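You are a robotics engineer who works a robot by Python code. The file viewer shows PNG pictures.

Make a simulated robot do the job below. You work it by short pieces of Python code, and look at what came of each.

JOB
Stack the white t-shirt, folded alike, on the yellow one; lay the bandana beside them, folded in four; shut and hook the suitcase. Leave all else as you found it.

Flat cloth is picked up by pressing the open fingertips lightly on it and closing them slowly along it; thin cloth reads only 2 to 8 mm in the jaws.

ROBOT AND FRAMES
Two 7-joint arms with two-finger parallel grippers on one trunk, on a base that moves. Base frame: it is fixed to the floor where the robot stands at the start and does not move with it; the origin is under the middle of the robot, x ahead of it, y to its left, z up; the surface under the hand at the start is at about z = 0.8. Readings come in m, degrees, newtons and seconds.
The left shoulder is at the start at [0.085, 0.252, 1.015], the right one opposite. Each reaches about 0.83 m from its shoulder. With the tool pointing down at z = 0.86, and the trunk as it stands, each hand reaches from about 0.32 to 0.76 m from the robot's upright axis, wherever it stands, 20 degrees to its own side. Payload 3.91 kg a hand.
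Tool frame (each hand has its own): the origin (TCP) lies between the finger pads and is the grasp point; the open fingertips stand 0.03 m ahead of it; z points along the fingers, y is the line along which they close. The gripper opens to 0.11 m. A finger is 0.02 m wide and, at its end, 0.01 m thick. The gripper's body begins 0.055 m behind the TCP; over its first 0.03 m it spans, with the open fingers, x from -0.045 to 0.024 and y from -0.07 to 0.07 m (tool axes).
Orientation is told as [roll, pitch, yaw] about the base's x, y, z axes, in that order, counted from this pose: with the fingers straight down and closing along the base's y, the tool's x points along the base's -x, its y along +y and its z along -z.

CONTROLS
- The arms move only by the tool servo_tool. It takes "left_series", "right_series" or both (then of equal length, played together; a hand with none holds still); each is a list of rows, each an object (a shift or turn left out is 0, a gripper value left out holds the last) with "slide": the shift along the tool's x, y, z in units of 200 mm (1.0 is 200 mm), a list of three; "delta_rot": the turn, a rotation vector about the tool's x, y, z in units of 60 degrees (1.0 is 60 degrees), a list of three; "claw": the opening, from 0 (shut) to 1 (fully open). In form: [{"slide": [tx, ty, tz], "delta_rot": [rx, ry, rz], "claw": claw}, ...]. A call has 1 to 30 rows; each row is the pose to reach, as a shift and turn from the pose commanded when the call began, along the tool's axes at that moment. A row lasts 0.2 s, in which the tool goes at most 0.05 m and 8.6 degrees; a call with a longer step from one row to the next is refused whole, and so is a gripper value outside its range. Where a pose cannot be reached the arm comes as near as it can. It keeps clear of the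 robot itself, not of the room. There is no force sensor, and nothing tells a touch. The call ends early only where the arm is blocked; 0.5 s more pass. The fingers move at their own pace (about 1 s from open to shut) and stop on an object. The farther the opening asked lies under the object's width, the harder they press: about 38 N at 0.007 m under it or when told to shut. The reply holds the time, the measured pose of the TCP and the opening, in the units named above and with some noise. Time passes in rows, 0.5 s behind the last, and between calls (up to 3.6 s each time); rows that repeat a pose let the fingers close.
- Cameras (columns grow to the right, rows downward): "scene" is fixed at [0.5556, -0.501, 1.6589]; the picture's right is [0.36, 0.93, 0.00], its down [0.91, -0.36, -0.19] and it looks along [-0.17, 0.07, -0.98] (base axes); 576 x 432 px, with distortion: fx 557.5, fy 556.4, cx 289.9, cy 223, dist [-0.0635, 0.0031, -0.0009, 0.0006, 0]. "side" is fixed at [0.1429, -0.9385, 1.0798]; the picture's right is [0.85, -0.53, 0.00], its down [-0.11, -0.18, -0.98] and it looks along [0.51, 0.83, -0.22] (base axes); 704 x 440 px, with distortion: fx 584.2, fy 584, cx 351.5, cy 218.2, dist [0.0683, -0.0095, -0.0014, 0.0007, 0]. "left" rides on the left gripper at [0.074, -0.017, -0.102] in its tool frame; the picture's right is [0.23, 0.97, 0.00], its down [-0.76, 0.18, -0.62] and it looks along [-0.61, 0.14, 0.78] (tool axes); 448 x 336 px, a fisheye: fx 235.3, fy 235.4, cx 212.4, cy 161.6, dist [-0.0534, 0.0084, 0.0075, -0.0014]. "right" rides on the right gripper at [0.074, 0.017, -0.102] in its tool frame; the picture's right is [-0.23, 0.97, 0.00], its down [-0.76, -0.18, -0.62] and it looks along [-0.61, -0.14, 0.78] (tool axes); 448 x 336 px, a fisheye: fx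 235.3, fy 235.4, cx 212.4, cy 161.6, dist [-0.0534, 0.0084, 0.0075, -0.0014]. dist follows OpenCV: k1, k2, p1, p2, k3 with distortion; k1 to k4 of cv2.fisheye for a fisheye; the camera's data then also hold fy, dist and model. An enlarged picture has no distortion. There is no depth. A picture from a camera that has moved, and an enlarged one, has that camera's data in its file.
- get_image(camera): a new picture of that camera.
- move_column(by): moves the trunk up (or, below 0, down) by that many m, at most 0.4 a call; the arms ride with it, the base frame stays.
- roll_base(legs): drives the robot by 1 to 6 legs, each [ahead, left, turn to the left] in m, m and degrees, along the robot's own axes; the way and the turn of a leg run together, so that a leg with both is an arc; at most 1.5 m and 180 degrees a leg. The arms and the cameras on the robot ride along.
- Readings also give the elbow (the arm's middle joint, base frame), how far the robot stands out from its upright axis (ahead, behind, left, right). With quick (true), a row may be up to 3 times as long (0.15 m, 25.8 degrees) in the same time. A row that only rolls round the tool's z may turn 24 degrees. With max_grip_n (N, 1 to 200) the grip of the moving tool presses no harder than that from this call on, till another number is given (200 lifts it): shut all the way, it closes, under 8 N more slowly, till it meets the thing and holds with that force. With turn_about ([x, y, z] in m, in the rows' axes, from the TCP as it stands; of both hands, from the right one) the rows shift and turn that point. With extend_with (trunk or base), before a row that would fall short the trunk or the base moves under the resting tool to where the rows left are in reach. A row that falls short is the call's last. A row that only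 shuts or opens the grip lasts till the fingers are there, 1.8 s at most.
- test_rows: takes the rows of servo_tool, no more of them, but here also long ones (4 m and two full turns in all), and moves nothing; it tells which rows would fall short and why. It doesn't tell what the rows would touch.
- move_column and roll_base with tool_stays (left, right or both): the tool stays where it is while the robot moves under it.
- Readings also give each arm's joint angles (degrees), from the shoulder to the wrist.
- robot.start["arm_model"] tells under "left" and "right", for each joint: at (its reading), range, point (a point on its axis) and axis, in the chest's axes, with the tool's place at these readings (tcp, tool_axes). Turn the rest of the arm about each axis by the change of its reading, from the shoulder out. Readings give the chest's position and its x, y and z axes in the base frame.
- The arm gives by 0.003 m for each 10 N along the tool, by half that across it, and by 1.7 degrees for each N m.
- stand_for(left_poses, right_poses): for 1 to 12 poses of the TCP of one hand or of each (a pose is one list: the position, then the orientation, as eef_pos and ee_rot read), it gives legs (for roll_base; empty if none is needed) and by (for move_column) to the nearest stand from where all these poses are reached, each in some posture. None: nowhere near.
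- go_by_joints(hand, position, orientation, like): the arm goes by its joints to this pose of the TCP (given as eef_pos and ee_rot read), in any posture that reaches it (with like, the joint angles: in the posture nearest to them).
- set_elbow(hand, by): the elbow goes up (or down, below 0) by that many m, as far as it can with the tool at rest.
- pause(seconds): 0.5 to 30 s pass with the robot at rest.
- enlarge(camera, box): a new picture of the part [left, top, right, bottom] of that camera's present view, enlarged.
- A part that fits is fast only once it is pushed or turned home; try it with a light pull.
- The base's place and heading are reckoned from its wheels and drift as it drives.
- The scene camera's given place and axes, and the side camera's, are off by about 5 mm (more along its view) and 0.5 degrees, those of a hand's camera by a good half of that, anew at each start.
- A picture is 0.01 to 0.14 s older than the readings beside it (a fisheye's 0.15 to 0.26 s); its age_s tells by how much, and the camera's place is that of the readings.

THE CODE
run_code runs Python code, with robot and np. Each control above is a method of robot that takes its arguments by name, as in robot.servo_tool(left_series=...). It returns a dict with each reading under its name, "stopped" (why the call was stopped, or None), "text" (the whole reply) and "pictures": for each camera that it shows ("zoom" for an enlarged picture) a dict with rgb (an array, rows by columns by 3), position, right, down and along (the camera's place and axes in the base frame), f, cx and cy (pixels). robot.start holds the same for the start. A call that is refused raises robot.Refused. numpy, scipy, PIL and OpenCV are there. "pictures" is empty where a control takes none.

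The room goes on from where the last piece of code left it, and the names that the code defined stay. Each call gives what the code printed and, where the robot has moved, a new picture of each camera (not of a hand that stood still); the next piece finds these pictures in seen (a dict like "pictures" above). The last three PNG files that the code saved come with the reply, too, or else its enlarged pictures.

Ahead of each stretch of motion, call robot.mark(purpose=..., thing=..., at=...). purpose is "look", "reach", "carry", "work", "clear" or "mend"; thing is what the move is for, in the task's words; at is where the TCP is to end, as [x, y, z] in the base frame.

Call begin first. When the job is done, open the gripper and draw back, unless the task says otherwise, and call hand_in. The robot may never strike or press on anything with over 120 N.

Request:
begin()

```text
The code runs in /workdir/runs/start0.
time: 0.0
left_eef_pos: [0.4625, -0.0271, 0.9835]
left_ee_rot: [-0.1, 0.0, 0.0]
left_width: 0.11
left_joint angles: [127.3, 4.0, -65.0, 89.7, 92.5, -115.2, 86.7]
left_elbow: [0.4156, 0.2496, 1.0437]
right_eef_pos: [0.3284, -0.4004, 0.9934]
right_ee_rot: [0.1, 0.0, 0.0]
right_width: 0.1101
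right_joint angles: [41.4, 96.9, 24.8, 128.7, 116.1, -109.2, 44.4]
right_elbow: [0.1068, -0.5811, 1.0721]
trunk travel left (down, up): [-0.275, 0.239]
robot x, y, heading: [0.0006, 0.0015, 0.1]
stands out: [0.515, 0.319, 0.321, 0.653]
chest position: [0.0679, -0.0007, 1.0267]
chest axes: [[0.82, 0.0, -0.5723], [0.0, 1.0, 0.0], [0.5723, 0.0, 0.82]]
at 0 s; pictures: scene, right, left, side
```

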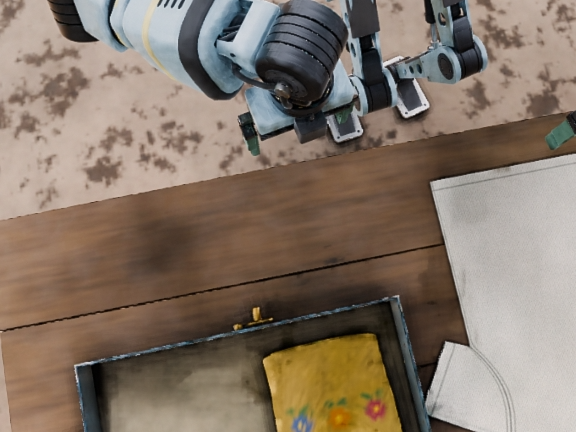

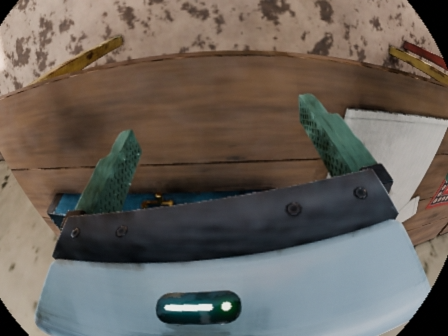

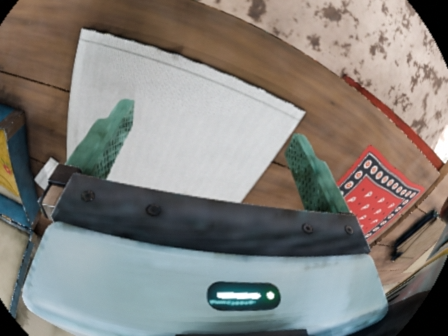

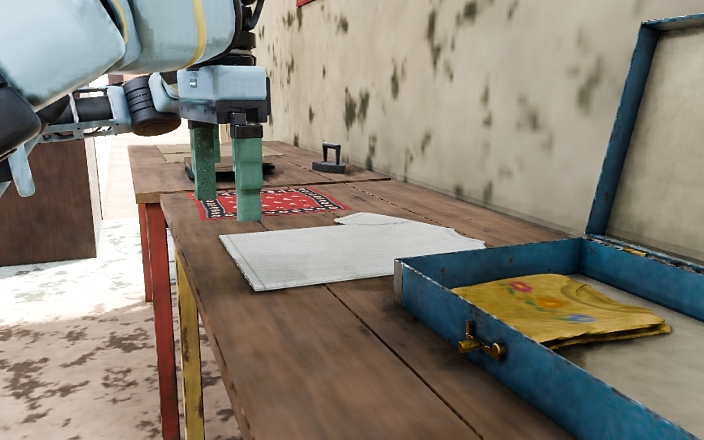

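```python
import numpy as np, cv2
from PIL import Image
print(robot.start.keys())
for k,v in robot.start['pictures'].items():
    print(k,{a:(b if a!='rgb' else b.shape) for a,b in v.items()})
print(robot.start['arm_model'])
for k in ['scene','side','left']:
    im=robot.start['pictures'][k]['rgb']
    Image.fromarray(im).resize((im.shape[1]*2,im.shape[0]*2),Image.LANCZOS).save(f'{k}_big.png')
```

```text
dict_keys(['stopped', 'text', 'time', 'left_eef_pos', 'left_ee_rot', 'left_width', 'left_joint angles', 'left_elbow', 'right_eef_pos', 'right_ee_rot', 'right_width', 'right_joint angles', 'right_elbow', 'trunk travel left (down, up)', 'robot x, y, heading', 'stands out', 'chest position', 'chest axes', 'pictures', 'arm_model'])
scene {'position': array([ 0.5556, -0.501 ,  1.6589]), 'right': array([0.3644, 0.9312, 0.    ]), 'down': array([ 0.9149, -0.358 , -0.1866]), 'along': array([-0.1738,  0.068 , -0.9824]), 'f': 557.5, 'cx': 289.9, 'cy': 223.0, 'fy': 556.4, 'dist': array([-0.0635,  0.0031, -0.0009,  0.0006,  0.    ]), 'model': 'radial', 'age_s': 0.029, 'rgb': (432, 576, 3)}
right {'position': array([ 0.2558, -0.3827,  1.097 ]), 'right': array([ 2.287e-01,  9.735e-01, -4.000e-04]), 'down': array([ 0.7617, -0.1787,  0.6228]), 'along': array([ 0.6063, -0.1427, -0.7824]), 'f': 235.3, 'cx': 212.4, 'cy': 161.6, 'fy': 235.4, 'dist': array([-0.0534,  0.0084,  0.0075, -0.0014]), 'model': 'fisheye', 'age_s': 0.169, 'rgb': (336, 448, 3)}
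left {'position': array([ 0.3894, -0.0427,  1.0862]), 'right': array([-2.266e-01,  9.739e-01, -6.000e-04]), 'down': array([0.7608, 0.1774, 0.6243]), 'along': array([ 0.6082,  0.141 , -0.7812]), 'f': 235.3, 'cx': 212.4, 'cy': 161.6, 'fy': 235.4, 'dist': array([-0.0534,  0.0084,  0.0075, -0.0014]), 'model': 'fisheye', 'age_s': 0.203, 'rgb': (336, 448, 3)}
side {'position': array([ 0.1429, -0.9385,  1.0798]), 'right': array([ 0.8498, -0.527 ,  0.    ]), 'down': array([-0.1139, -0.1836, -0.9764]), 'along': array([ 0.5146,  0.8298, -0.2161]), 'f': 584.2, 'cx': 351.5, 'cy': 218.2, 'fy': 584.0, 'dist': array([ 0.0683, -0.0095, -0.0014,  0.0007,  0.    ]), 'model': 'radial', 'age_s': 0.038, 'rgb': (440, 704, 3)}
{'left': {'at': [127.32, 3.99, -64.99, 89.65, 92.49, -115.17, 86.75], 'range': [[-66.0, 170.0], [-23.0, 147.0], [-147.0, 147.0], [2.0, 144.0], [-164.0, 164.0], [-115.0, 115.0], [-172.0, 172.0]], 'point': [[0.02, 0.182, 0.0], [0.02, 0.252, 0.0], [0.0992, 0.259, 0.0604], [0.2778, 0.2481, 0.2125], [0.2819, 0.1615, 0.2678], [0.2398, -0.0273, 0.3467], [0.2713, -0.0273, 0.3016]], 'axis': [[0.0, -1.0, 0.0], [-0.6063, 0.0, 0.7953], [-0.7933, -0.0697, -0.6048], [0.5729, -0.4217, -0.7029], [0.2013, 0.9036, -0.3781], [-0.8187, -0.0567, -0.5714], [-0.5723, 0.0, 0.8201]], 'slides': [False, False, False, False, False, False, False], 'tcp': [0.3486, -0.0273, 0.1909], 'tool_axes': [[-0.8201, 0.0, -0.5723], [0.0, 1.0, 0.0], [0.5723, 0.0, -0.8201]]}, 'right': {'at': [41.4, 96.88, 24.84, 128.74, 116.15, -109.19, 44.41], 'range': [[-66.0, 170.0], [-23.0, 147.0], [-147.0, 147.0], [2.0, 144.0], [-164.0, 164.0], [-115.0, 115.0], [-172.0, 172.0]], 'point': [[0.02, -0.182, 0.0], [0.02, -0.252, 0.0], [0.0121, -0.3511, 0.009], [0.0058, -0.5809, 0.0573], [0.0474, -0.5382, 0.141], [0.1238, -0.4003,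 0.278], [0.1553, -0.4003, 0.2329]], 'axis': [[0.0, -1.0, 0.0], [-0.7501, 0.0, -0.6613], [-0.0793, -0.9928, 0.0899], [-0.9109, 0.1088, 0.398], [0.3654, 0.6605, 0.6559], [0.5733, -0.7148, 0.4004], [0.5725, -0.0001, -0.8199]], 'slides': [False, False, False, False, False, False, False], 'tcp': [0.2326, -0.4003, 0.1223], 'tool_axes': [[-0.8199, 0.0007, -0.5725], [0.0006, 1.0, 0.0003], [0.5725, -0.0001, -0.8199]]}}
at 0 s; pictures: scene_big.png, side_big.png, left_big.png
```

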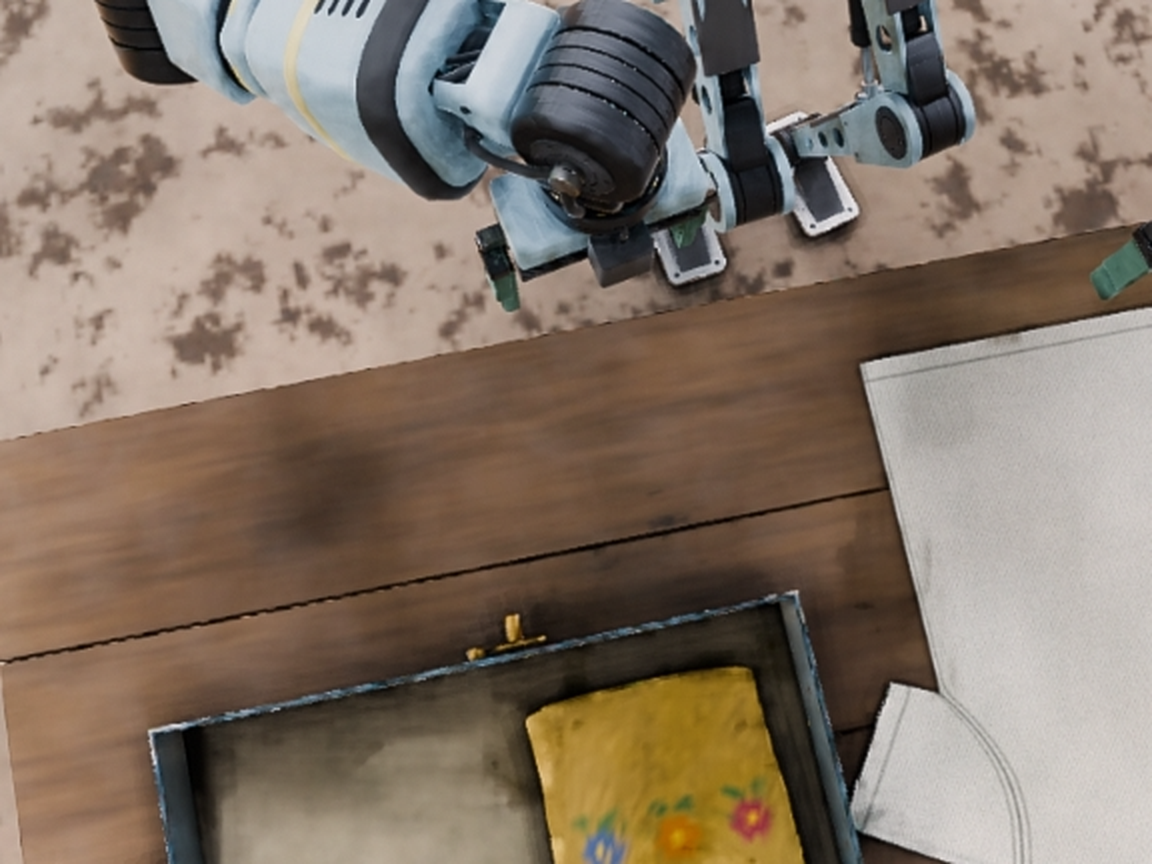

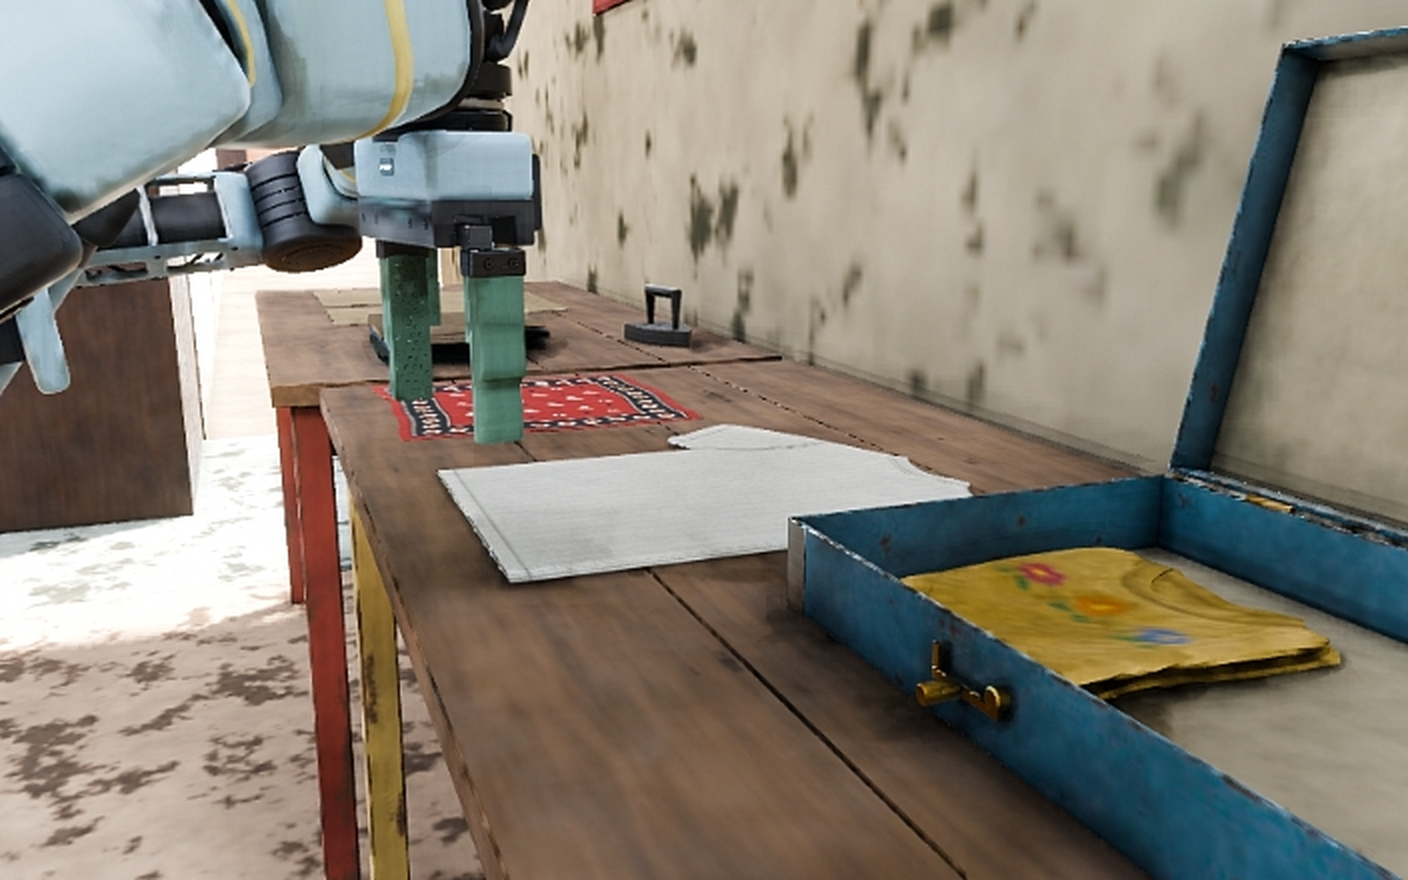

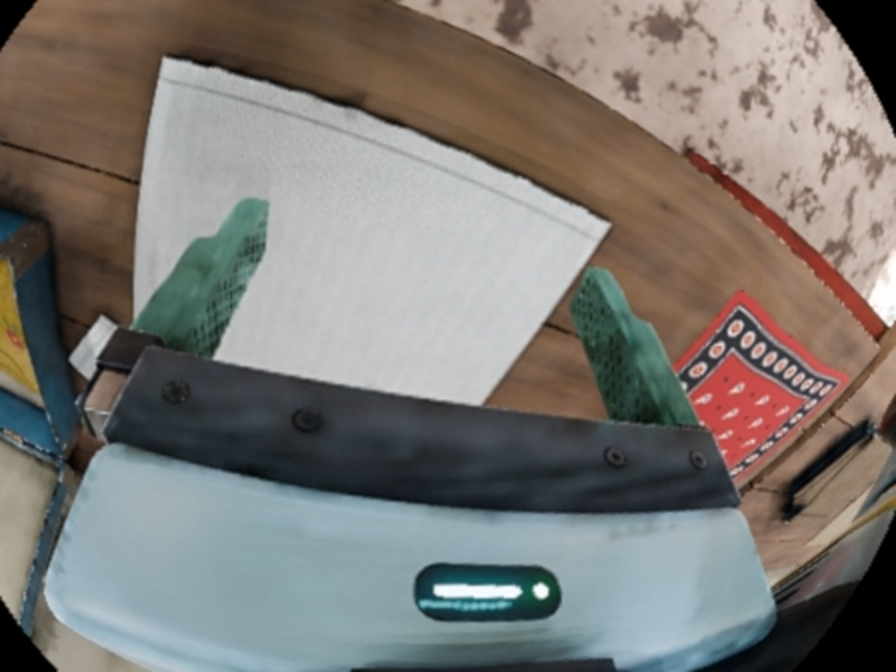

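```python
from scipy.spatial.transform import Rotation as Rot
from PIL import ImageDraw
def camK(c):
    return np.array([[c['f'],0,c['cx']],[0,c.get('fy',c['f']),c['cy']],[0,0,1.]])
def camR(c):
    return np.array([c['right'],c['down'],c['along']],float)
def proj(c,P):
    P=np.asarray(P,float); sh=P.shape[:-1]
    X=(P.reshape(-1,3)-np.array(c['position']))@camR(c).T
    f=c['f'];fy=c.get('fy',f)
    m=c.get('model',None); d=c.get('dist',None)
    if m=='fisheye':
        r=np.hypot(X[:,0],X[:,1]);th=np.arctan2(r,X[:,2])
        td=th*(1+d[0]*th**2+d[1]*th**4+d[2]*th**6+d[3]*th**8)
        s=td/np.maximum(r,1e-9);u=X[:,0]*s;v=X[:,1]*s
        bad=th>1.5
    else:
        z=np.maximum(X[:,2],1e-6)
        x=X[:,0]/z;y=X[:,1]/z;bad=X[:,2]<=0
        if d is not None and m is not None:
            r2=x*x+y*y;k=1+d[0]*r2+d[1]*r2**2+d[4]*r2**3
            u=x*k+2*d[2]*x*y+d[3]*(r2+2*x*x);v=y*k+d[2]*(r2+2*y*y)+2*d[3]*x*y
            bad=bad|(r2>1.5)
        else:u,v=x,y
    o=np.stack([u*f+c['cx'],v*fy+c['cy']],-1);o[bad]=-1e4
    return o.reshape(sh+(2,))
def ray(c,uv):
    uv=np.asarray(uv,float).reshape(-1,1,2)
    m=c.get('model',None);d=c.get('dist',None)
    if m=='fisheye':
        x=(uv[:,0,0]-c['cx'])/c['f'];y=(uv[:,0,1]-c['cy'])/c['fy']
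        td=np.hypot(x,y);th=td.copy()
        for i in range(20):
            g=th*(1+d[0]*th**2+d[1]*th**4+d[2]*th**6+d[3]*th**8)-td
            gp=1+3*d[0]*th**2+5*d[1]*th**4+7*d[2]*th**6+9*d[3]*th**8
            th-=g/gp
        s=np.sin(th)/np.maximum(td,1e-9)
        X=np.stack([x*s,y*s,np.cos(th)],-1)
    else:
        if d is not None and m is not None: n=cv2.undistortPoints(uv,camK(c),np.array(d,float))[:,0]
        else: n=np.stack([(uv[:,0,0]-c['cx'])/c['f'],(uv[:,0,1]-c['cy'])/c.get('fy',c['f'])],-1)
        X=np.c_[n,np.ones(len(n))];X/=np.linalg.norm(X,axis=1,keepdims=True)
    return X@camR(c)
def bp(c,uv,z):
    r=ray(c,uv);p=np.array(c['position'])
    o=p+r*((z-p[2])/r[:,2])[:,None]
    return o[0] if np.asarray(uv).ndim==1 else o
def tri(*obs):
    A=np.zeros((3,3));b=np.zeros(3);L=[]
    for c,uv in obs:
        r=ray(c,uv)[0];M=np.eye(3)-np.outer(r,r);A+=M;b+=M@np.array(c['position']);L.append((M,np.array(c['position'])))
    X=np.linalg.solve(A,b)
    return X,[float(np.linalg.norm(M@(X-p))) for M,p in L]
def ortho(c,z,xr=(0.2,1.1),yr=(-0.9,0.9),res=0.0015,grid=0.1,name=None):
    # picture: up = +x, left = +y
    xs=np.arange(xr[1],xr[0],-res);ys=np.arange(yr[1],yr[0],-res)
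    Y,X=np.meshgrid(ys,xs)
    uv=proj(c,np.stack([X,Y,np.full_like(X,z)],-1)).astype(np.float32)
    im=cv2.remap(c['rgb'],uv[...,0],uv[...,1],cv2.INTER_CUBIC)
    im=Image.fromarray(im);D=ImageDraw.Draw(im,'RGBA')
    if grid:
        for x in np.arange(np.ceil(xr[0]/grid)*grid,xr[1],grid):
            v=(xr[1]-x)/res;D.line([(0,v),(im.width,v)],fill=(0,255,255,70));D.text((2,v),f'{x:.2f}',fill=(255,255,0,255))
        for y in np.arange(np.ceil(yr[0]/grid)*grid,yr[1],grid):
            u=(yr[1]-y)/res;D.line([(u,0),(u,im.height)],fill=(0,255,255,70));D.text((u+2,2),f'{y:.2f}',fill=(255,255,0,255))
    if name: im.save(name)
    return im
S0=robot.start['pictures']
np.set_printoptions(precision=4,suppress=True)
print(tri((S0['scene'],[430.5,181.5]),(S0['side'],[255.5,291.5]),(S0['left'],[81.5,28.5])))
print(tri((S0['side'],[219,235]),(S0['left'],[305.5,112.5])))
print(tri((S0['scene'],[398,296]),(S0['side'],[395.5,259])))
ortho(S0['scene'],0.8,name='o1.png');ortho(S0['side'],0.8,name='o2.png');ortho(S0['left'],0.8,name='o3.png')
```

```text
(array([ 0.4316, -0.2087,  0.8039]), [0.008339380970389425, 0.005805857458083413, 0.004194952388529396])
(array([0.4953, 0.114 , 0.807 ]), [0.003403639373141073, 0.0034036393731412284])
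(array([ 0.5732, -0.3445,  0.8642]), [0.004682607068856363, 0.004682607068856693])
at 0 s; pictures: o1.png, o2.png, o3.png
```

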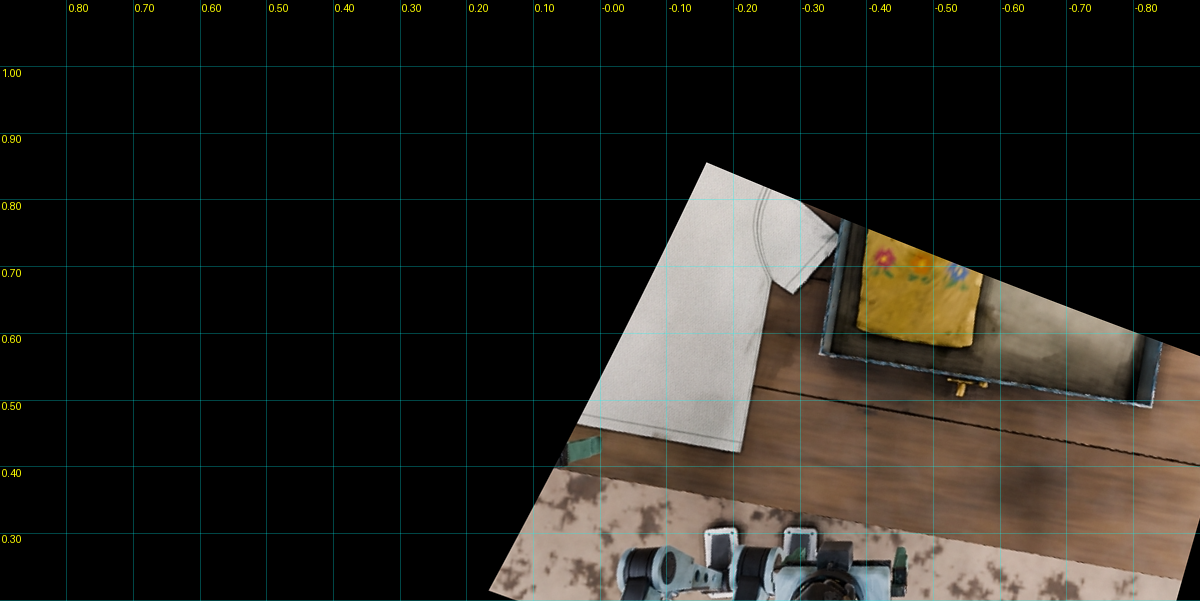

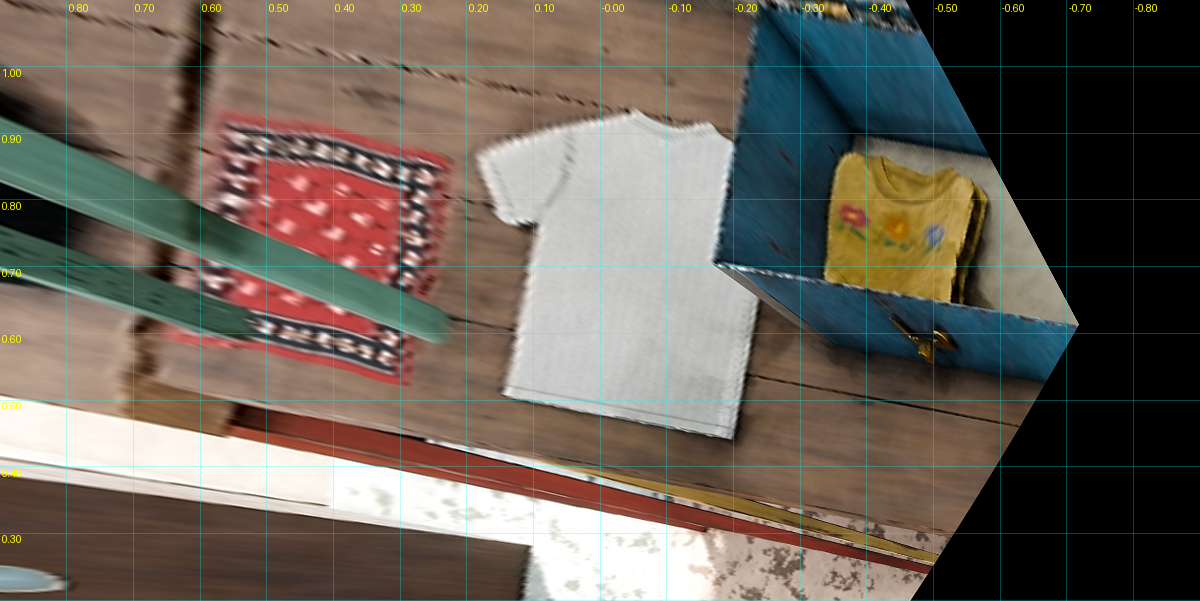

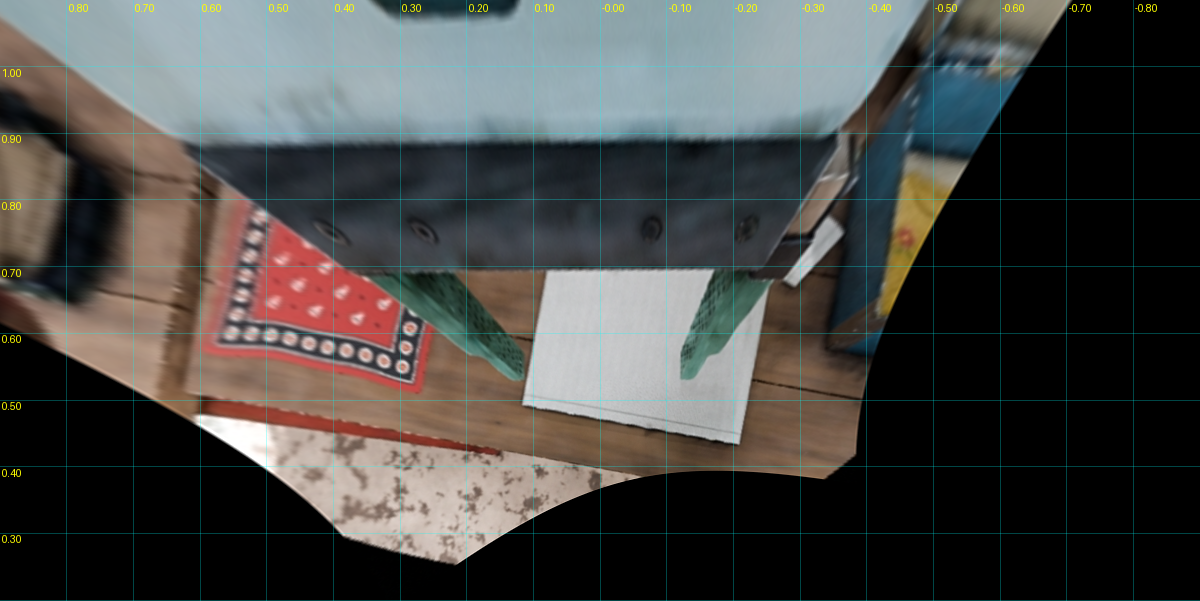

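```python
Z={}
Z['ys']=robot.enlarge(camera='side',box=[440,250,690,380])['pictures']['zoom']
Z['yt']=robot.enlarge(camera='scene',box=[240,310,420,432])['pictures']['zoom']
Z['ys2']=robot.enlarge(camera='side',box=[560,280,690,370])['pictures']['zoom']
print({k:v['rgb'].shape for k,v in Z.items()})
print({a:(b if a!='rgb' else b.shape) for a,b in Z['ys'].items()})
```

```text
{'ys': (442, 704, 3), 'yt': (435, 576, 3), 'ys2': (442, 704, 3)}
{'position': array([ 0.1429, -0.9385,  1.0798]), 'right': array([ 0.8498, -0.527 ,  0.    ]), 'down': array([-0.1139, -0.1836, -0.9764]), 'along': array([ 0.5146,  0.8298, -0.2161]), 'f': 1690.7, 'cx': -254.5, 'cy': -57.7, 'age_s': 0.038, 'rgb': (442, 704, 3)}
at 0 s; pictures: 002_zoom.png, 003_zoom.png, 004_zoom.png
```

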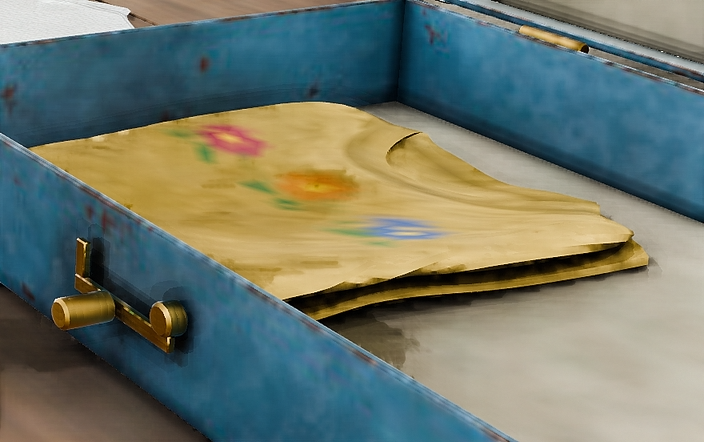

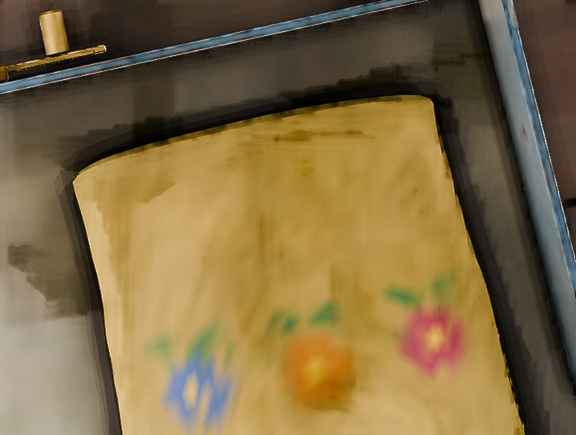

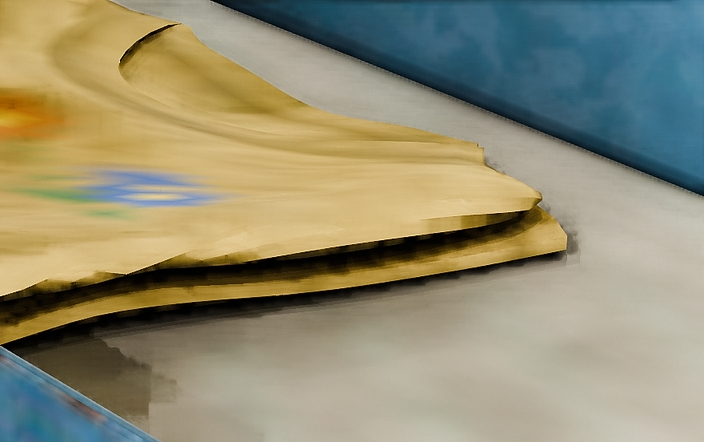

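```python
Z['wn']=robot.enlarge(camera='side',box=[325,190,505,280])['pictures']['zoom']
Z['hk']=robot.enlarge(camera='side',box=[435,305,535,375])['pictures']['zoom']
Z['lid']=robot.enlarge(camera='side',box=[504,0,704,280])['pictures']['zoom']
```

```text
at 0 s; pictures: 005_zoom.png, 006_zoom.png, 007_zoom.png
```

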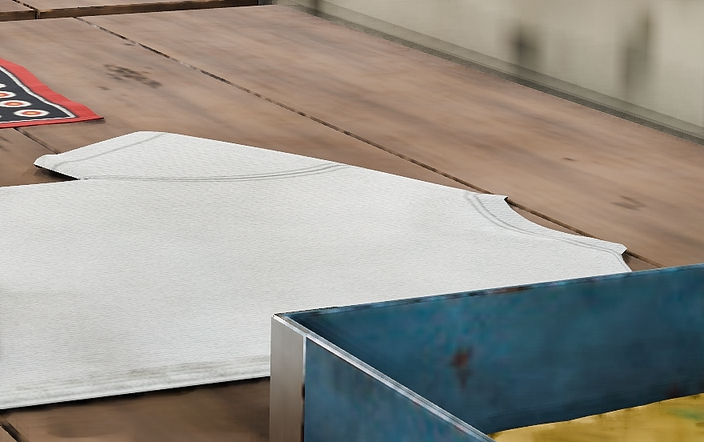

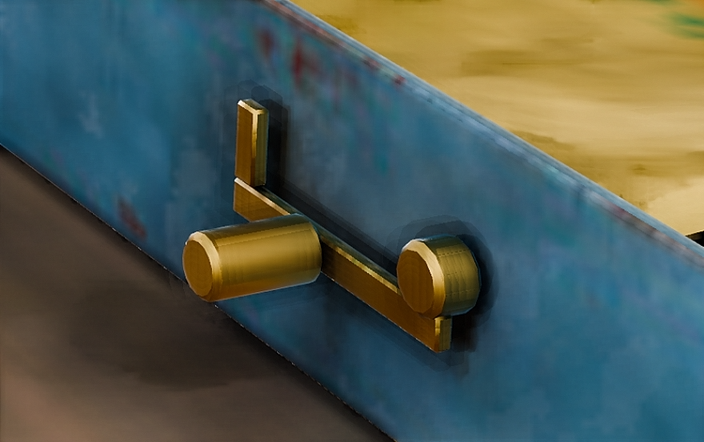

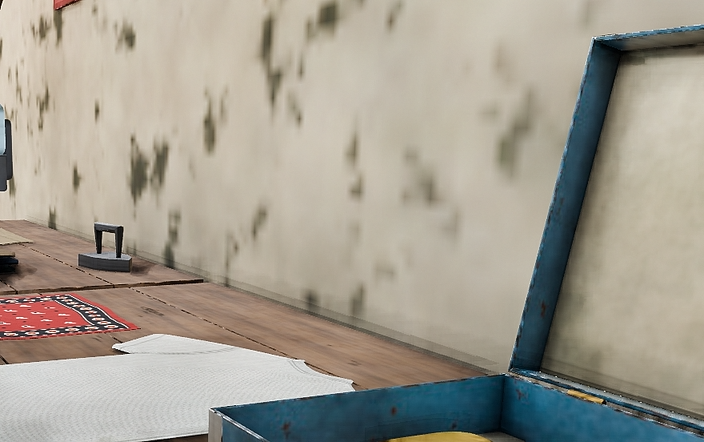

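```python
Z['hkt']=robot.enlarge(camera='scene',box=[210,285,306,357])['pictures']['zoom']
Z['bd']=robot.enlarge(camera='side',box=[150,140,400,260])['pictures']['zoom']
Z['sl']=robot.enlarge(camera='scene',box=[380,285,576,432])['pictures']['zoom']
```

```text
at 0 s; pictures: 008_zoom.png, 009_zoom.png, 010_zoom.png
```

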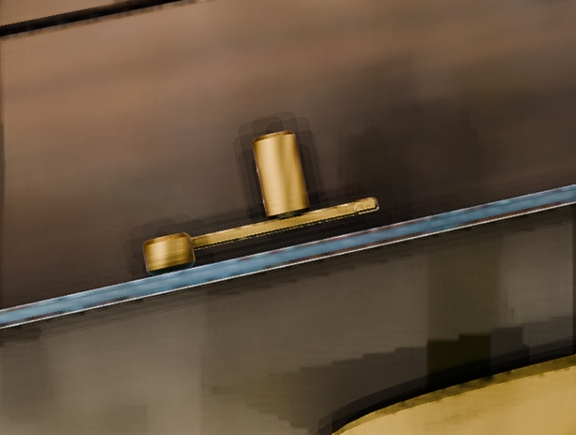

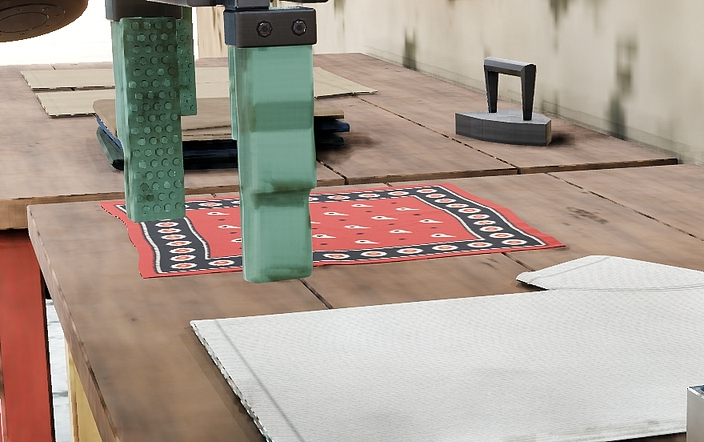

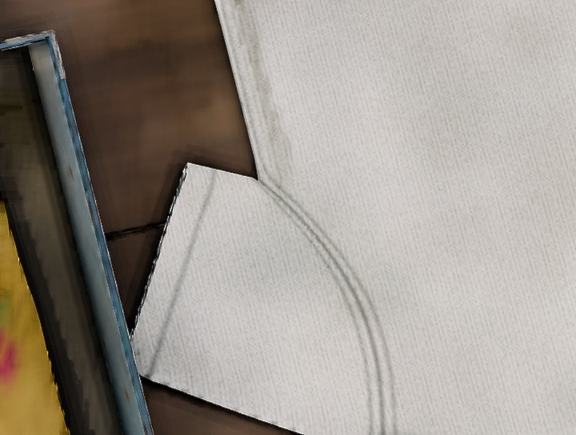

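```python
sc=S0['scene'];sd=S0['side']
# robot feet / knees
print('toes',bp(sc,[[347,140],[417,115]],0.02))
for uv,y in (([465,62],0.1),([378,95],-0.1),([484,65],0.13)):
    r=ray(sc,uv)[0];p=sc['position'];print('knee',p+r*(y-p[1])/r[1])
print('table edge',bp(sc,[[0,219.5],[280,164],[560,114]],0.8))
AM=robot.start['arm_model']
def rotm(ax,a):
    ax=np.asarray(ax,float);ax=ax/np.linalg.norm(ax);K=np.array([[0,-ax[2],ax[1]],[ax[2],0,-ax[0]],[-ax[1],ax[0],0]])
    return np.eye(3)+np.sin(a)*K+(1-np.cos(a))*K@K
def fk_chest(h,q):
    m=AM[h];R=np.eye(3);t=np.zeros(3);pts=[];axs=[]
    for i in range(7):
        p=np.array(m['point'][i]);a=np.array(m['axis'][i])
        pts.append(R@p+t);axs.append(R@a)
        Ri=rotm(a,np.radians(q[i]-m['at'][i]));t=t+R@(p-Ri@p);R=R@Ri
    return R@np.array(m['tcp'])+t,R@np.array(m['tool_axes']).T,np.array(pts),np.array(axs)
R0=np.diag([-1.,1,-1])
def rpy2R(r): return Rot.from_euler('xyz',r,degrees=True).as_matrix()@R0
def R2rpy(R): return Rot.from_matrix(R@R0.T).as_euler('xyz',degrees=True)
st=robot.start
Cp=np.array(st['chest position']);CR=np.array(st['chest axes']).T
for h in ('left','right'):
    p,R,pts,axs=fk_chest(h,st[h+'_joint angles']);print(CR@p+Cp,R2rpy(CR@R));print(pts@CR.T+Cp)
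print(robot.stand_for(left_poses=[[0.76,-0.31,0.83,0,0,-10],[0.8,0.0,0.86,0,0,-10]],right_poses=[[0.44,-0.19,0.83,0,0,-10],[0.47,-0.05,0.85,0,0,-10]]))
```

```text
toes [[ 0.0867 -0.1284  0.02  ]
 [ 0.09    0.1073  0.02  ]]
knee [0.1377 0.1    0.4679]
knee [ 0.1158 -0.1     0.3968]
knee [0.1657 0.13   0.4841]
table edge [[ 0.2296 -0.8714  0.8   ]
 [ 0.3081 -0.4212  0.8   ]
 [ 0.3954  0.0423  0.8   ]]
[ 0.4628 -0.0279  0.9836] [ 0.0423  0.0137 -0.0891]
[[ 0.0843  0.1813  1.0153]
 [ 0.0843  0.2513  1.0153]
 [ 0.1838  0.2583  1.0194]
 [ 0.4173  0.2475  1.0418]
 [ 0.4523  0.1608  1.0848]
 [ 0.4628 -0.028   1.1736]
 [ 0.4628 -0.028   1.1186]]
[ 0.3288 -0.4013  0.9938] [-0.045  -0.0032 -0.0864]
[[ 0.0843 -0.1827  1.0153]
 [ 0.0843 -0.2527  1.0153]
 [ 0.083  -0.3518  1.0272]
 [ 0.1054 -0.5816  1.0705]
 [ 0.1875 -0.5389  1.1152]
 [ 0.3287 -0.4011  1.1838]
 [ 0.3287 -0.4012  1.1288]]
{'stopped': None, 'text': 'legs: [[0.225, -0.075, 0.0], [0.0, 0.0, -30.0]]\nby: 0.1', 'legs': [[0.225, -0.075, 0.0], [0.0, 0.0, -30.0]], 'by': 0.1, 'pictures': {}}
at 0 s; pictures: scene, side
```

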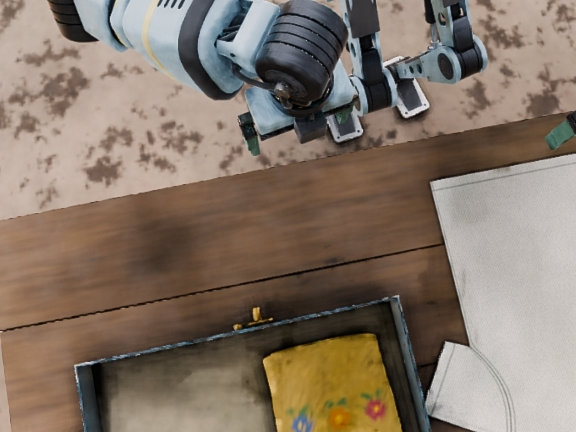

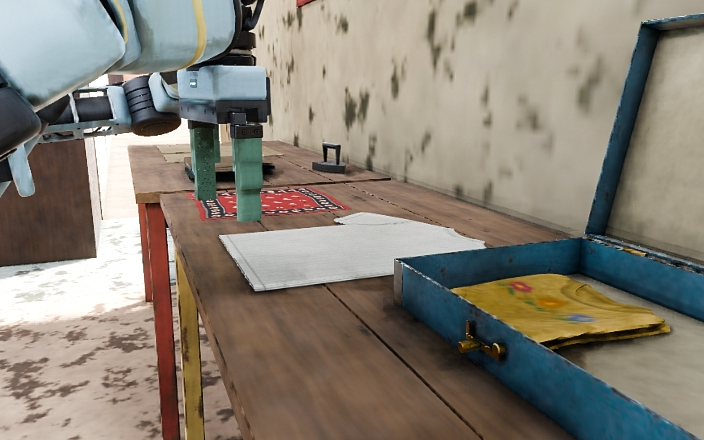

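```python
def zoom(name,cam,box):
    Z[name]=robot.enlarge(camera=cam,box=[int(b) for b in box])['pictures']['zoom'];Z[name]['cam']=cam
    return Z[name]
zoom('l1','left',[0,10,200,210]);zoom('l2','left',[250,80,448,260]);zoom('r1','right',[300,80,448,240])
```

```text
at 0 s; pictures: 013_zoom.png, 014_zoom.png, 015_zoom.png
```

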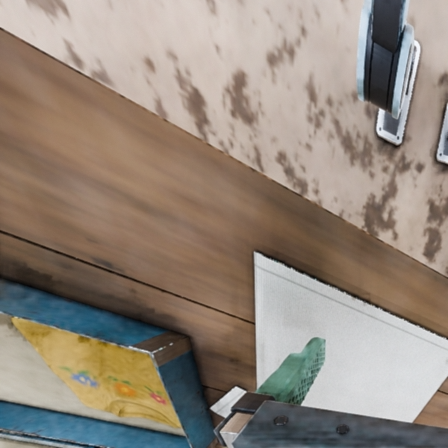

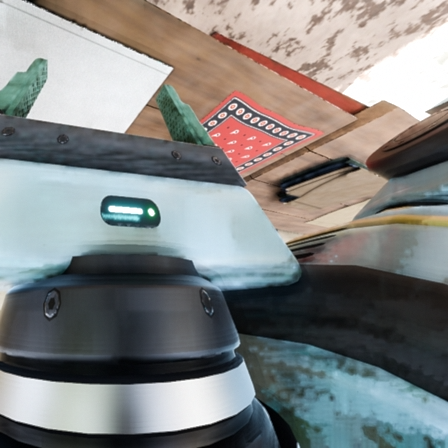

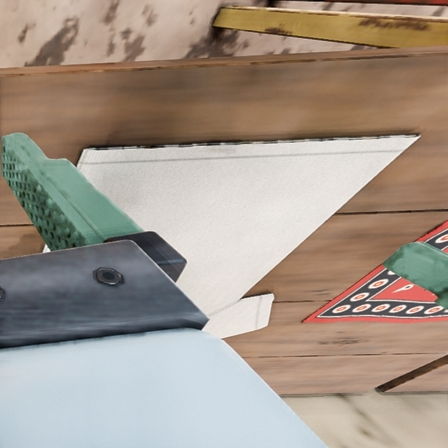

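```python
zoom('s1','scene',[376,100,576,320]);zoom('d1','side',[180,180,420,330]);zoom('r2','right',[30,160,230,240])
```

```text
at 0 s; pictures: 016_zoom.png, 017_zoom.png, 018_zoom.png
```

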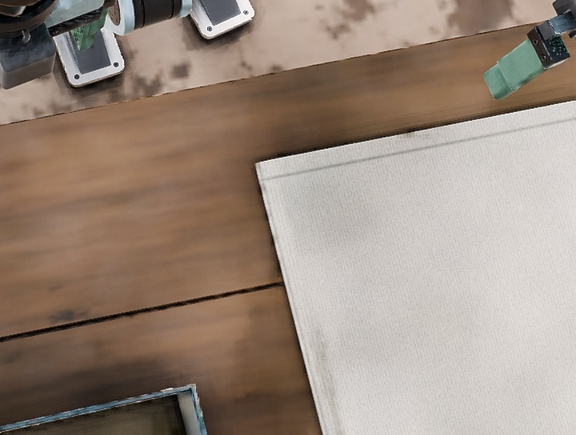

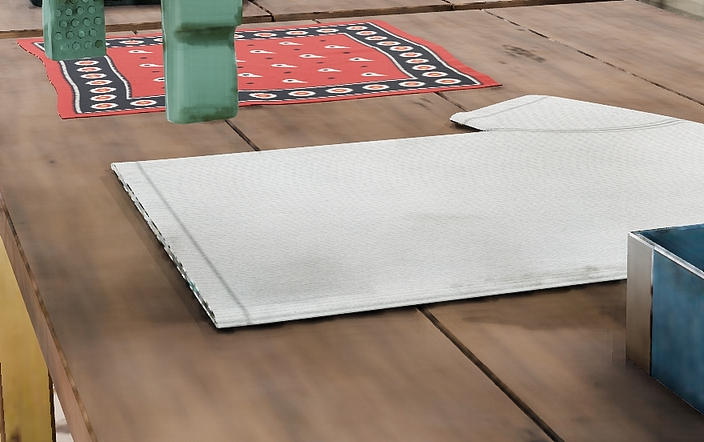

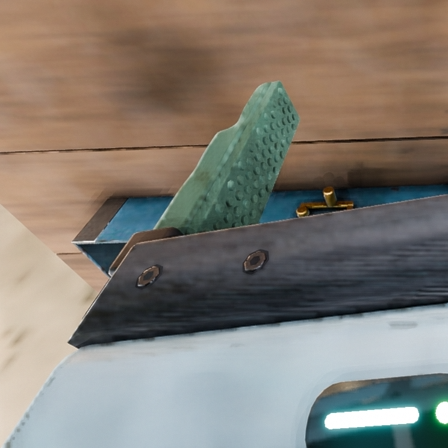

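```python
from scipy.optimize import least_squares
for k in ('ys','ys2','wn','hk','lid','bd'): Z[k]['cam']='side'
for k in ('yt','hkt','sl'): Z[k]['cam']='scene'
for k in S0: S0[k]['cam']=k; Z[k+'0']=S0[k]
# each picture gets 'M': axes of the physical camera at that time (rows), for mount corrections
for k,c in Z.items(): c['M']=camR(S0[c['cam']])
CAMS=['scene','side','left','right']
CORR={k:np.zeros(6) for k in CAMS}
def cc(c,corr=None):
    x=(corr or CORR)[c['cam']];M=c['M']
    Rw=M.T@Rot.from_rotvec(x[:3]).as_matrix()@M
    d=dict(c);d['position']=np.array(c['position'])+M.T@x[3:]
    for a in ('right','down','along'): d[a]=Rw@np.array(c[a])
    return d
OBS={'A':[('l1',254,251),('r1',82,149),('s1',256,163),('d1',217,328)],
'B':[('l2',173,68),('r1',420,135),('d1',111,163)],
'C':[('l1',152,353),('s1',194,384),('d1',628,233)],
'D':[('l1',236,386),('sl',188,163)],
'E':[('r2',328,189),('hkt',274,135),('hk',199,266)],
'F':[('l2',237,90),('d1',62,118)],
'G':[('r1',302,322),('d1',501,85)],
'H':[('r1',273,294),('d1',450,118)],
'I':[('r1',241,298),('d1',480,131)],
'J':[('l1',255,323),('s1',283,284),('d1',420,307)],
'K':[('r1',337,213),('d1',258,151)],
'L':[('r2',73,242),('scene0',75,365)],
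'M':[('l2',325,133),('d1',17,42)]}
PLANE={'A':0.004,'B':0.004,'D':0.004,'H':0.004,'I':0.004,'F':0.002,'G':0.002,'M':0.002,'J':0.002,'K':0.002}
KNOWN=[('s1',(492,85),(0.4625,-0.0271-0.060,0.9535),0.003),('d1',(203,121),(0.3284,-0.4004-0.063,0.9634),0.002)]
def BA(zt_prior=(0.8,0.02),verbose=True):
    names=list(OBS);X0=[tri(*[(cc(Z[k]),(u,v)) for k,u,v in OBS[n]])[0] for n in names]
    def res(x):
        corr={k:x[6*i:6*i+6] for i,k in enumerate(CAMS)};zt=x[24];P=x[25:].reshape(-1,3);r=[]
        C={}
        def g(k):
            if k not in C: C[k]=cc(Z[k],corr)
            return C[k]
        for n,p in zip(names,P):
            for k,u,v in OBS[n]: r+=list((proj(g(k),p)-(u,v))/1.5)
            if n in PLANE: r.append((p[2]-zt-PLANE[n])/0.0015)
        for k,uv,p,s in KNOWN:
            c=g(k);d=np.linalg.norm(np.array(p)-c['position']);r+=list((proj(c,np.array(p))-uv)/(s/d*c['f']))
        for k in CAMS:
            s=1 if k in('scene','side') else 0.55
            r+=list(corr[k][:3]/np.radians(0.4*s))+list(corr[k][3:]/(np.array([0.004,0.004,0.007])*s))
        r.append((zt-zt_prior[0])/zt_prior[1])
        return np.array(r)
    x0=np.r_[np.concatenate([CORR[k] for k in CAMS]),0.8,np.ravel(X0)]
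    s=least_squares(res,x0,loss='soft_l1',x_scale=0.01)
    for i,k in enumerate(CAMS): CORR[k]=s.x[6*i:6*i+6]
    cov=np.linalg.inv(s.jac.T@s.jac)
    if verbose:
        print('cost',s.cost,'n',len(s.fun),'max',np.abs(s.fun).max(),'zt',s.x[24],np.sqrt(cov[24,24]))
        for k in CAMS: print(k,np.degrees(CORR[k][:3]),CORR[k][3:])
    return dict(zip(names,s.x[25:].reshape(-1,3))),s.x[24]
PT,ZT=BA()
for n,p in PT.items(): print(n,p)
print('edge',bp(cc(Z['scene0']),[[0,219.5],[280,164],[560,114]],ZT))
```

```text
cost 3.2054151424021136 n 103 max 0.7089177420039535 zt 0.7971294989495941 0.002486581329200872
scene [-0.2836  0.1177  0.2338] [ 0.0009  0.0015 -0.001 ]
side [-0.1942 -0.2252  0.0974] [-0.0008  0.0012 -0.0021]
left [ 0.0591 -0.022   0.0688] [ 0.     -0.0007 -0.0025]
right [-0.0489  0.0018 -0.0864] [0.0007 0.0009 0.0005]
A [ 0.4312 -0.2084  0.8004]
B [0.4922 0.1188 0.8017]
C [ 0.576  -0.3393  0.8575]
D [ 0.6677 -0.2894  0.8015]
E [ 0.5145 -0.5373  0.8269]
F [0.51   0.278  0.7991]
G [0.8447 0.2071 0.7991]
H [0.7448 0.1147 0.8017]
I [0.7445 0.072  0.8011]
J [ 0.53   -0.2287  0.7986]
K [0.5915 0.1092 0.7989]
L [ 0.4983 -0.8039  0.8582]
M [0.5729 0.6078 0.799 ]
edge [[ 0.2334 -0.8712  0.7971]
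 [ 0.3141 -0.4202  0.7971]
 [ 0.4035  0.0441  0.7971]]
at 0 s; pictures: none, as the robot has not moved
```

```python
TY=-10.5
RT=Rot.from_euler('z',TY,degrees=True).as_matrix()
def W(p): return np.asarray(p,float)@RT.T      # table -> base
def T(p): return np.asarray(p,float)@RT        # base -> table
def tmap(c,z,ur=(0.3,1.1),vr=(-0.8,0.8),res=0.0015,grid=0.05,name=None,pts=None):
    us=np.arange(ur[1],ur[0],-res);vs=np.arange(vr[1],vr[0],-res)
    V,U=np.meshgrid(vs,us)
    uv=proj(c,W(np.stack([U,V,np.full_like(U,z)],-1))).astype(np.float32)
    im=Image.fromarray(cv2.remap(c['rgb'],uv[...,0],uv[...,1],cv2.INTER_CUBIC));D=ImageDraw.Draw(im,'RGBA')
    if grid:
        for x in np.arange(np.ceil(ur[0]/grid)*grid,ur[1],grid):
            v=(ur[1]-x)/res;D.line([(0,v),(im.width,v)],fill=(0,255,255,60));D.text((2,v),f'{x:.2f}',fill=(255,255,0,255))
        for y in np.arange(np.ceil(vr[0]/grid)*grid,vr[1],grid):
            u=(vr[1]-y)/res;D.line([(u,0),(u,im.height)],fill=(0,255,255,60));D.text((u+2,2),f'{y:.2f}',fill=(255,255,0,255))
    for p in (pts or []):
        u=(vr[1]-p[1])/res;v=(ur[1]-p[0])/res;D.ellipse([u-3,v-3,u+3,v+3],outline=(255,0,255,255))
    if name: im.save(name)
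    return im
for n,p in PT.items(): print(n,T(p))
print('edge',T(bp(cc(Z['scene0']),[[0,219.5],[560,114]],ZT)))
wn=cc(Z['wn'])
print('left sleeve low, tip, shoulder seam, neckL, neckR, neck mid',T(bp(wn,[[35,162],[139,131],[347,166],[506,196],[627,248],[555,233]],0.8015)))
sl=cc(Z['sl'])
print('right sleeve low, armpit, shoulder line pts',T(bp(sl,[[188,163],[259,180],[143,378],[302,433],[133,338]],0.8015)))
ys=cc(Z['ys']);yt=cc(Z['yt'])
for nm,a,b in (('pink',(228,139),(434,340)),('orange',(316,186),(317,371)),('blue',(403,229),(192,390))):
    X,e=tri((ys,a),(yt,b));print(nm,T(X),e)
print('yellow near corners',T(bp(yt,[[75,180],[433,98],[250,115],[120,433],[525,433]],0.815)))
print('yellow far',T(bp(ys,[[650,264],[320,318]],0.804)),T(bp(ys,[[633,235],[598,203],[415,131],[325,102],[35,146]],0.818)))
lid=cc(Z['lid'])
print('case back left top',T(bp(lid,[[503,374]],0.858)), 'floor corner',T(bp(ys,[[397,101]],0.801)))
tmap(cc(Z['side0']),0.801,ur=(0.35,1.05),vr=(-0.6,0.75),res=0.001,name='o1.png');
```

```text
A [ 0.462  -0.1263  0.8004]
B [0.4623 0.2065 0.8017]
C [ 0.6282 -0.2287  0.8575]
D [ 0.7092 -0.1628  0.8015]
E [ 0.6038 -0.4345  0.8269]
F [0.4508 0.3663 0.7991]
G [0.7928 0.3575 0.7991]
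H [0.7114 0.2485 0.8017]
I [0.7189 0.2065 0.8011]
J [ 0.5628 -0.1283  0.7986]
K [0.5617 0.2152 0.7989]
L [ 0.6365 -0.6996  0.8582]
M [0.4526 0.7021 0.799 ]
edge [[ 0.3882 -0.8141  0.7971]
 [ 0.3887  0.1169  0.7971]]
left sleeve low, tip, shoulder seam, neckL, neckR, neck mid [[ 0.7124  0.2504  0.8015]
 [ 0.795   0.3042  0.8015]
 [ 0.8654  0.179   0.8015]
 [ 0.9095  0.088   0.8015]
 [ 0.9087 -0.0217  0.8015]
 [ 0.8925  0.0145  0.8015]]
right sleeve low, armpit, shoulder line pts [[ 0.7091 -0.1628  0.8015]
 [ 0.725  -0.1279  0.8015]
 [ 0.8107 -0.2123  0.8015]
 [ 0.853  -0.1382  0.8015]
 [ 0.7903 -0.2126  0.8015]]
pink [ 0.7823 -0.2899  0.8201] [0.0005937974732128305, 0.0005937974732130384]
orange [ 0.7863 -0.3451  0.8163] [0.00020758811279603695, 0.00020758811279610856]
blue [ 0.7825 -0.4024  0.819 ] [0.0005943651630533454, 0.0005943651630533856]
yellow near corners [[ 0.6817 -0.438   0.815 ]
 [ 0.6773 -0.2661  0.815 ]
 [ 0.6684 -0.352   0.815 ]
 [ 0.7955 -0.4386  0.815 ]
 [ 0.8311 -0.258   0.815 ]]
yellow far [[ 0.8747 -0.4389  0.804 ]
 [ 0.7188 -0.431   0.804 ]] [[ 0.8636 -0.4388  0.818 ]
 [ 0.8788 -0.4079  0.818 ]
 [ 0.8737 -0.3078  0.818 ]
 [ 0.8638 -0.257   0.818 ]
 [ 0.6974 -0.2607  0.818 ]]
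case back left top [[ 0.9316 -0.2299  0.858 ]] floor corner [[ 0.9362 -0.2277  0.801 ]]
at 0 s; pictures: o1.png
```

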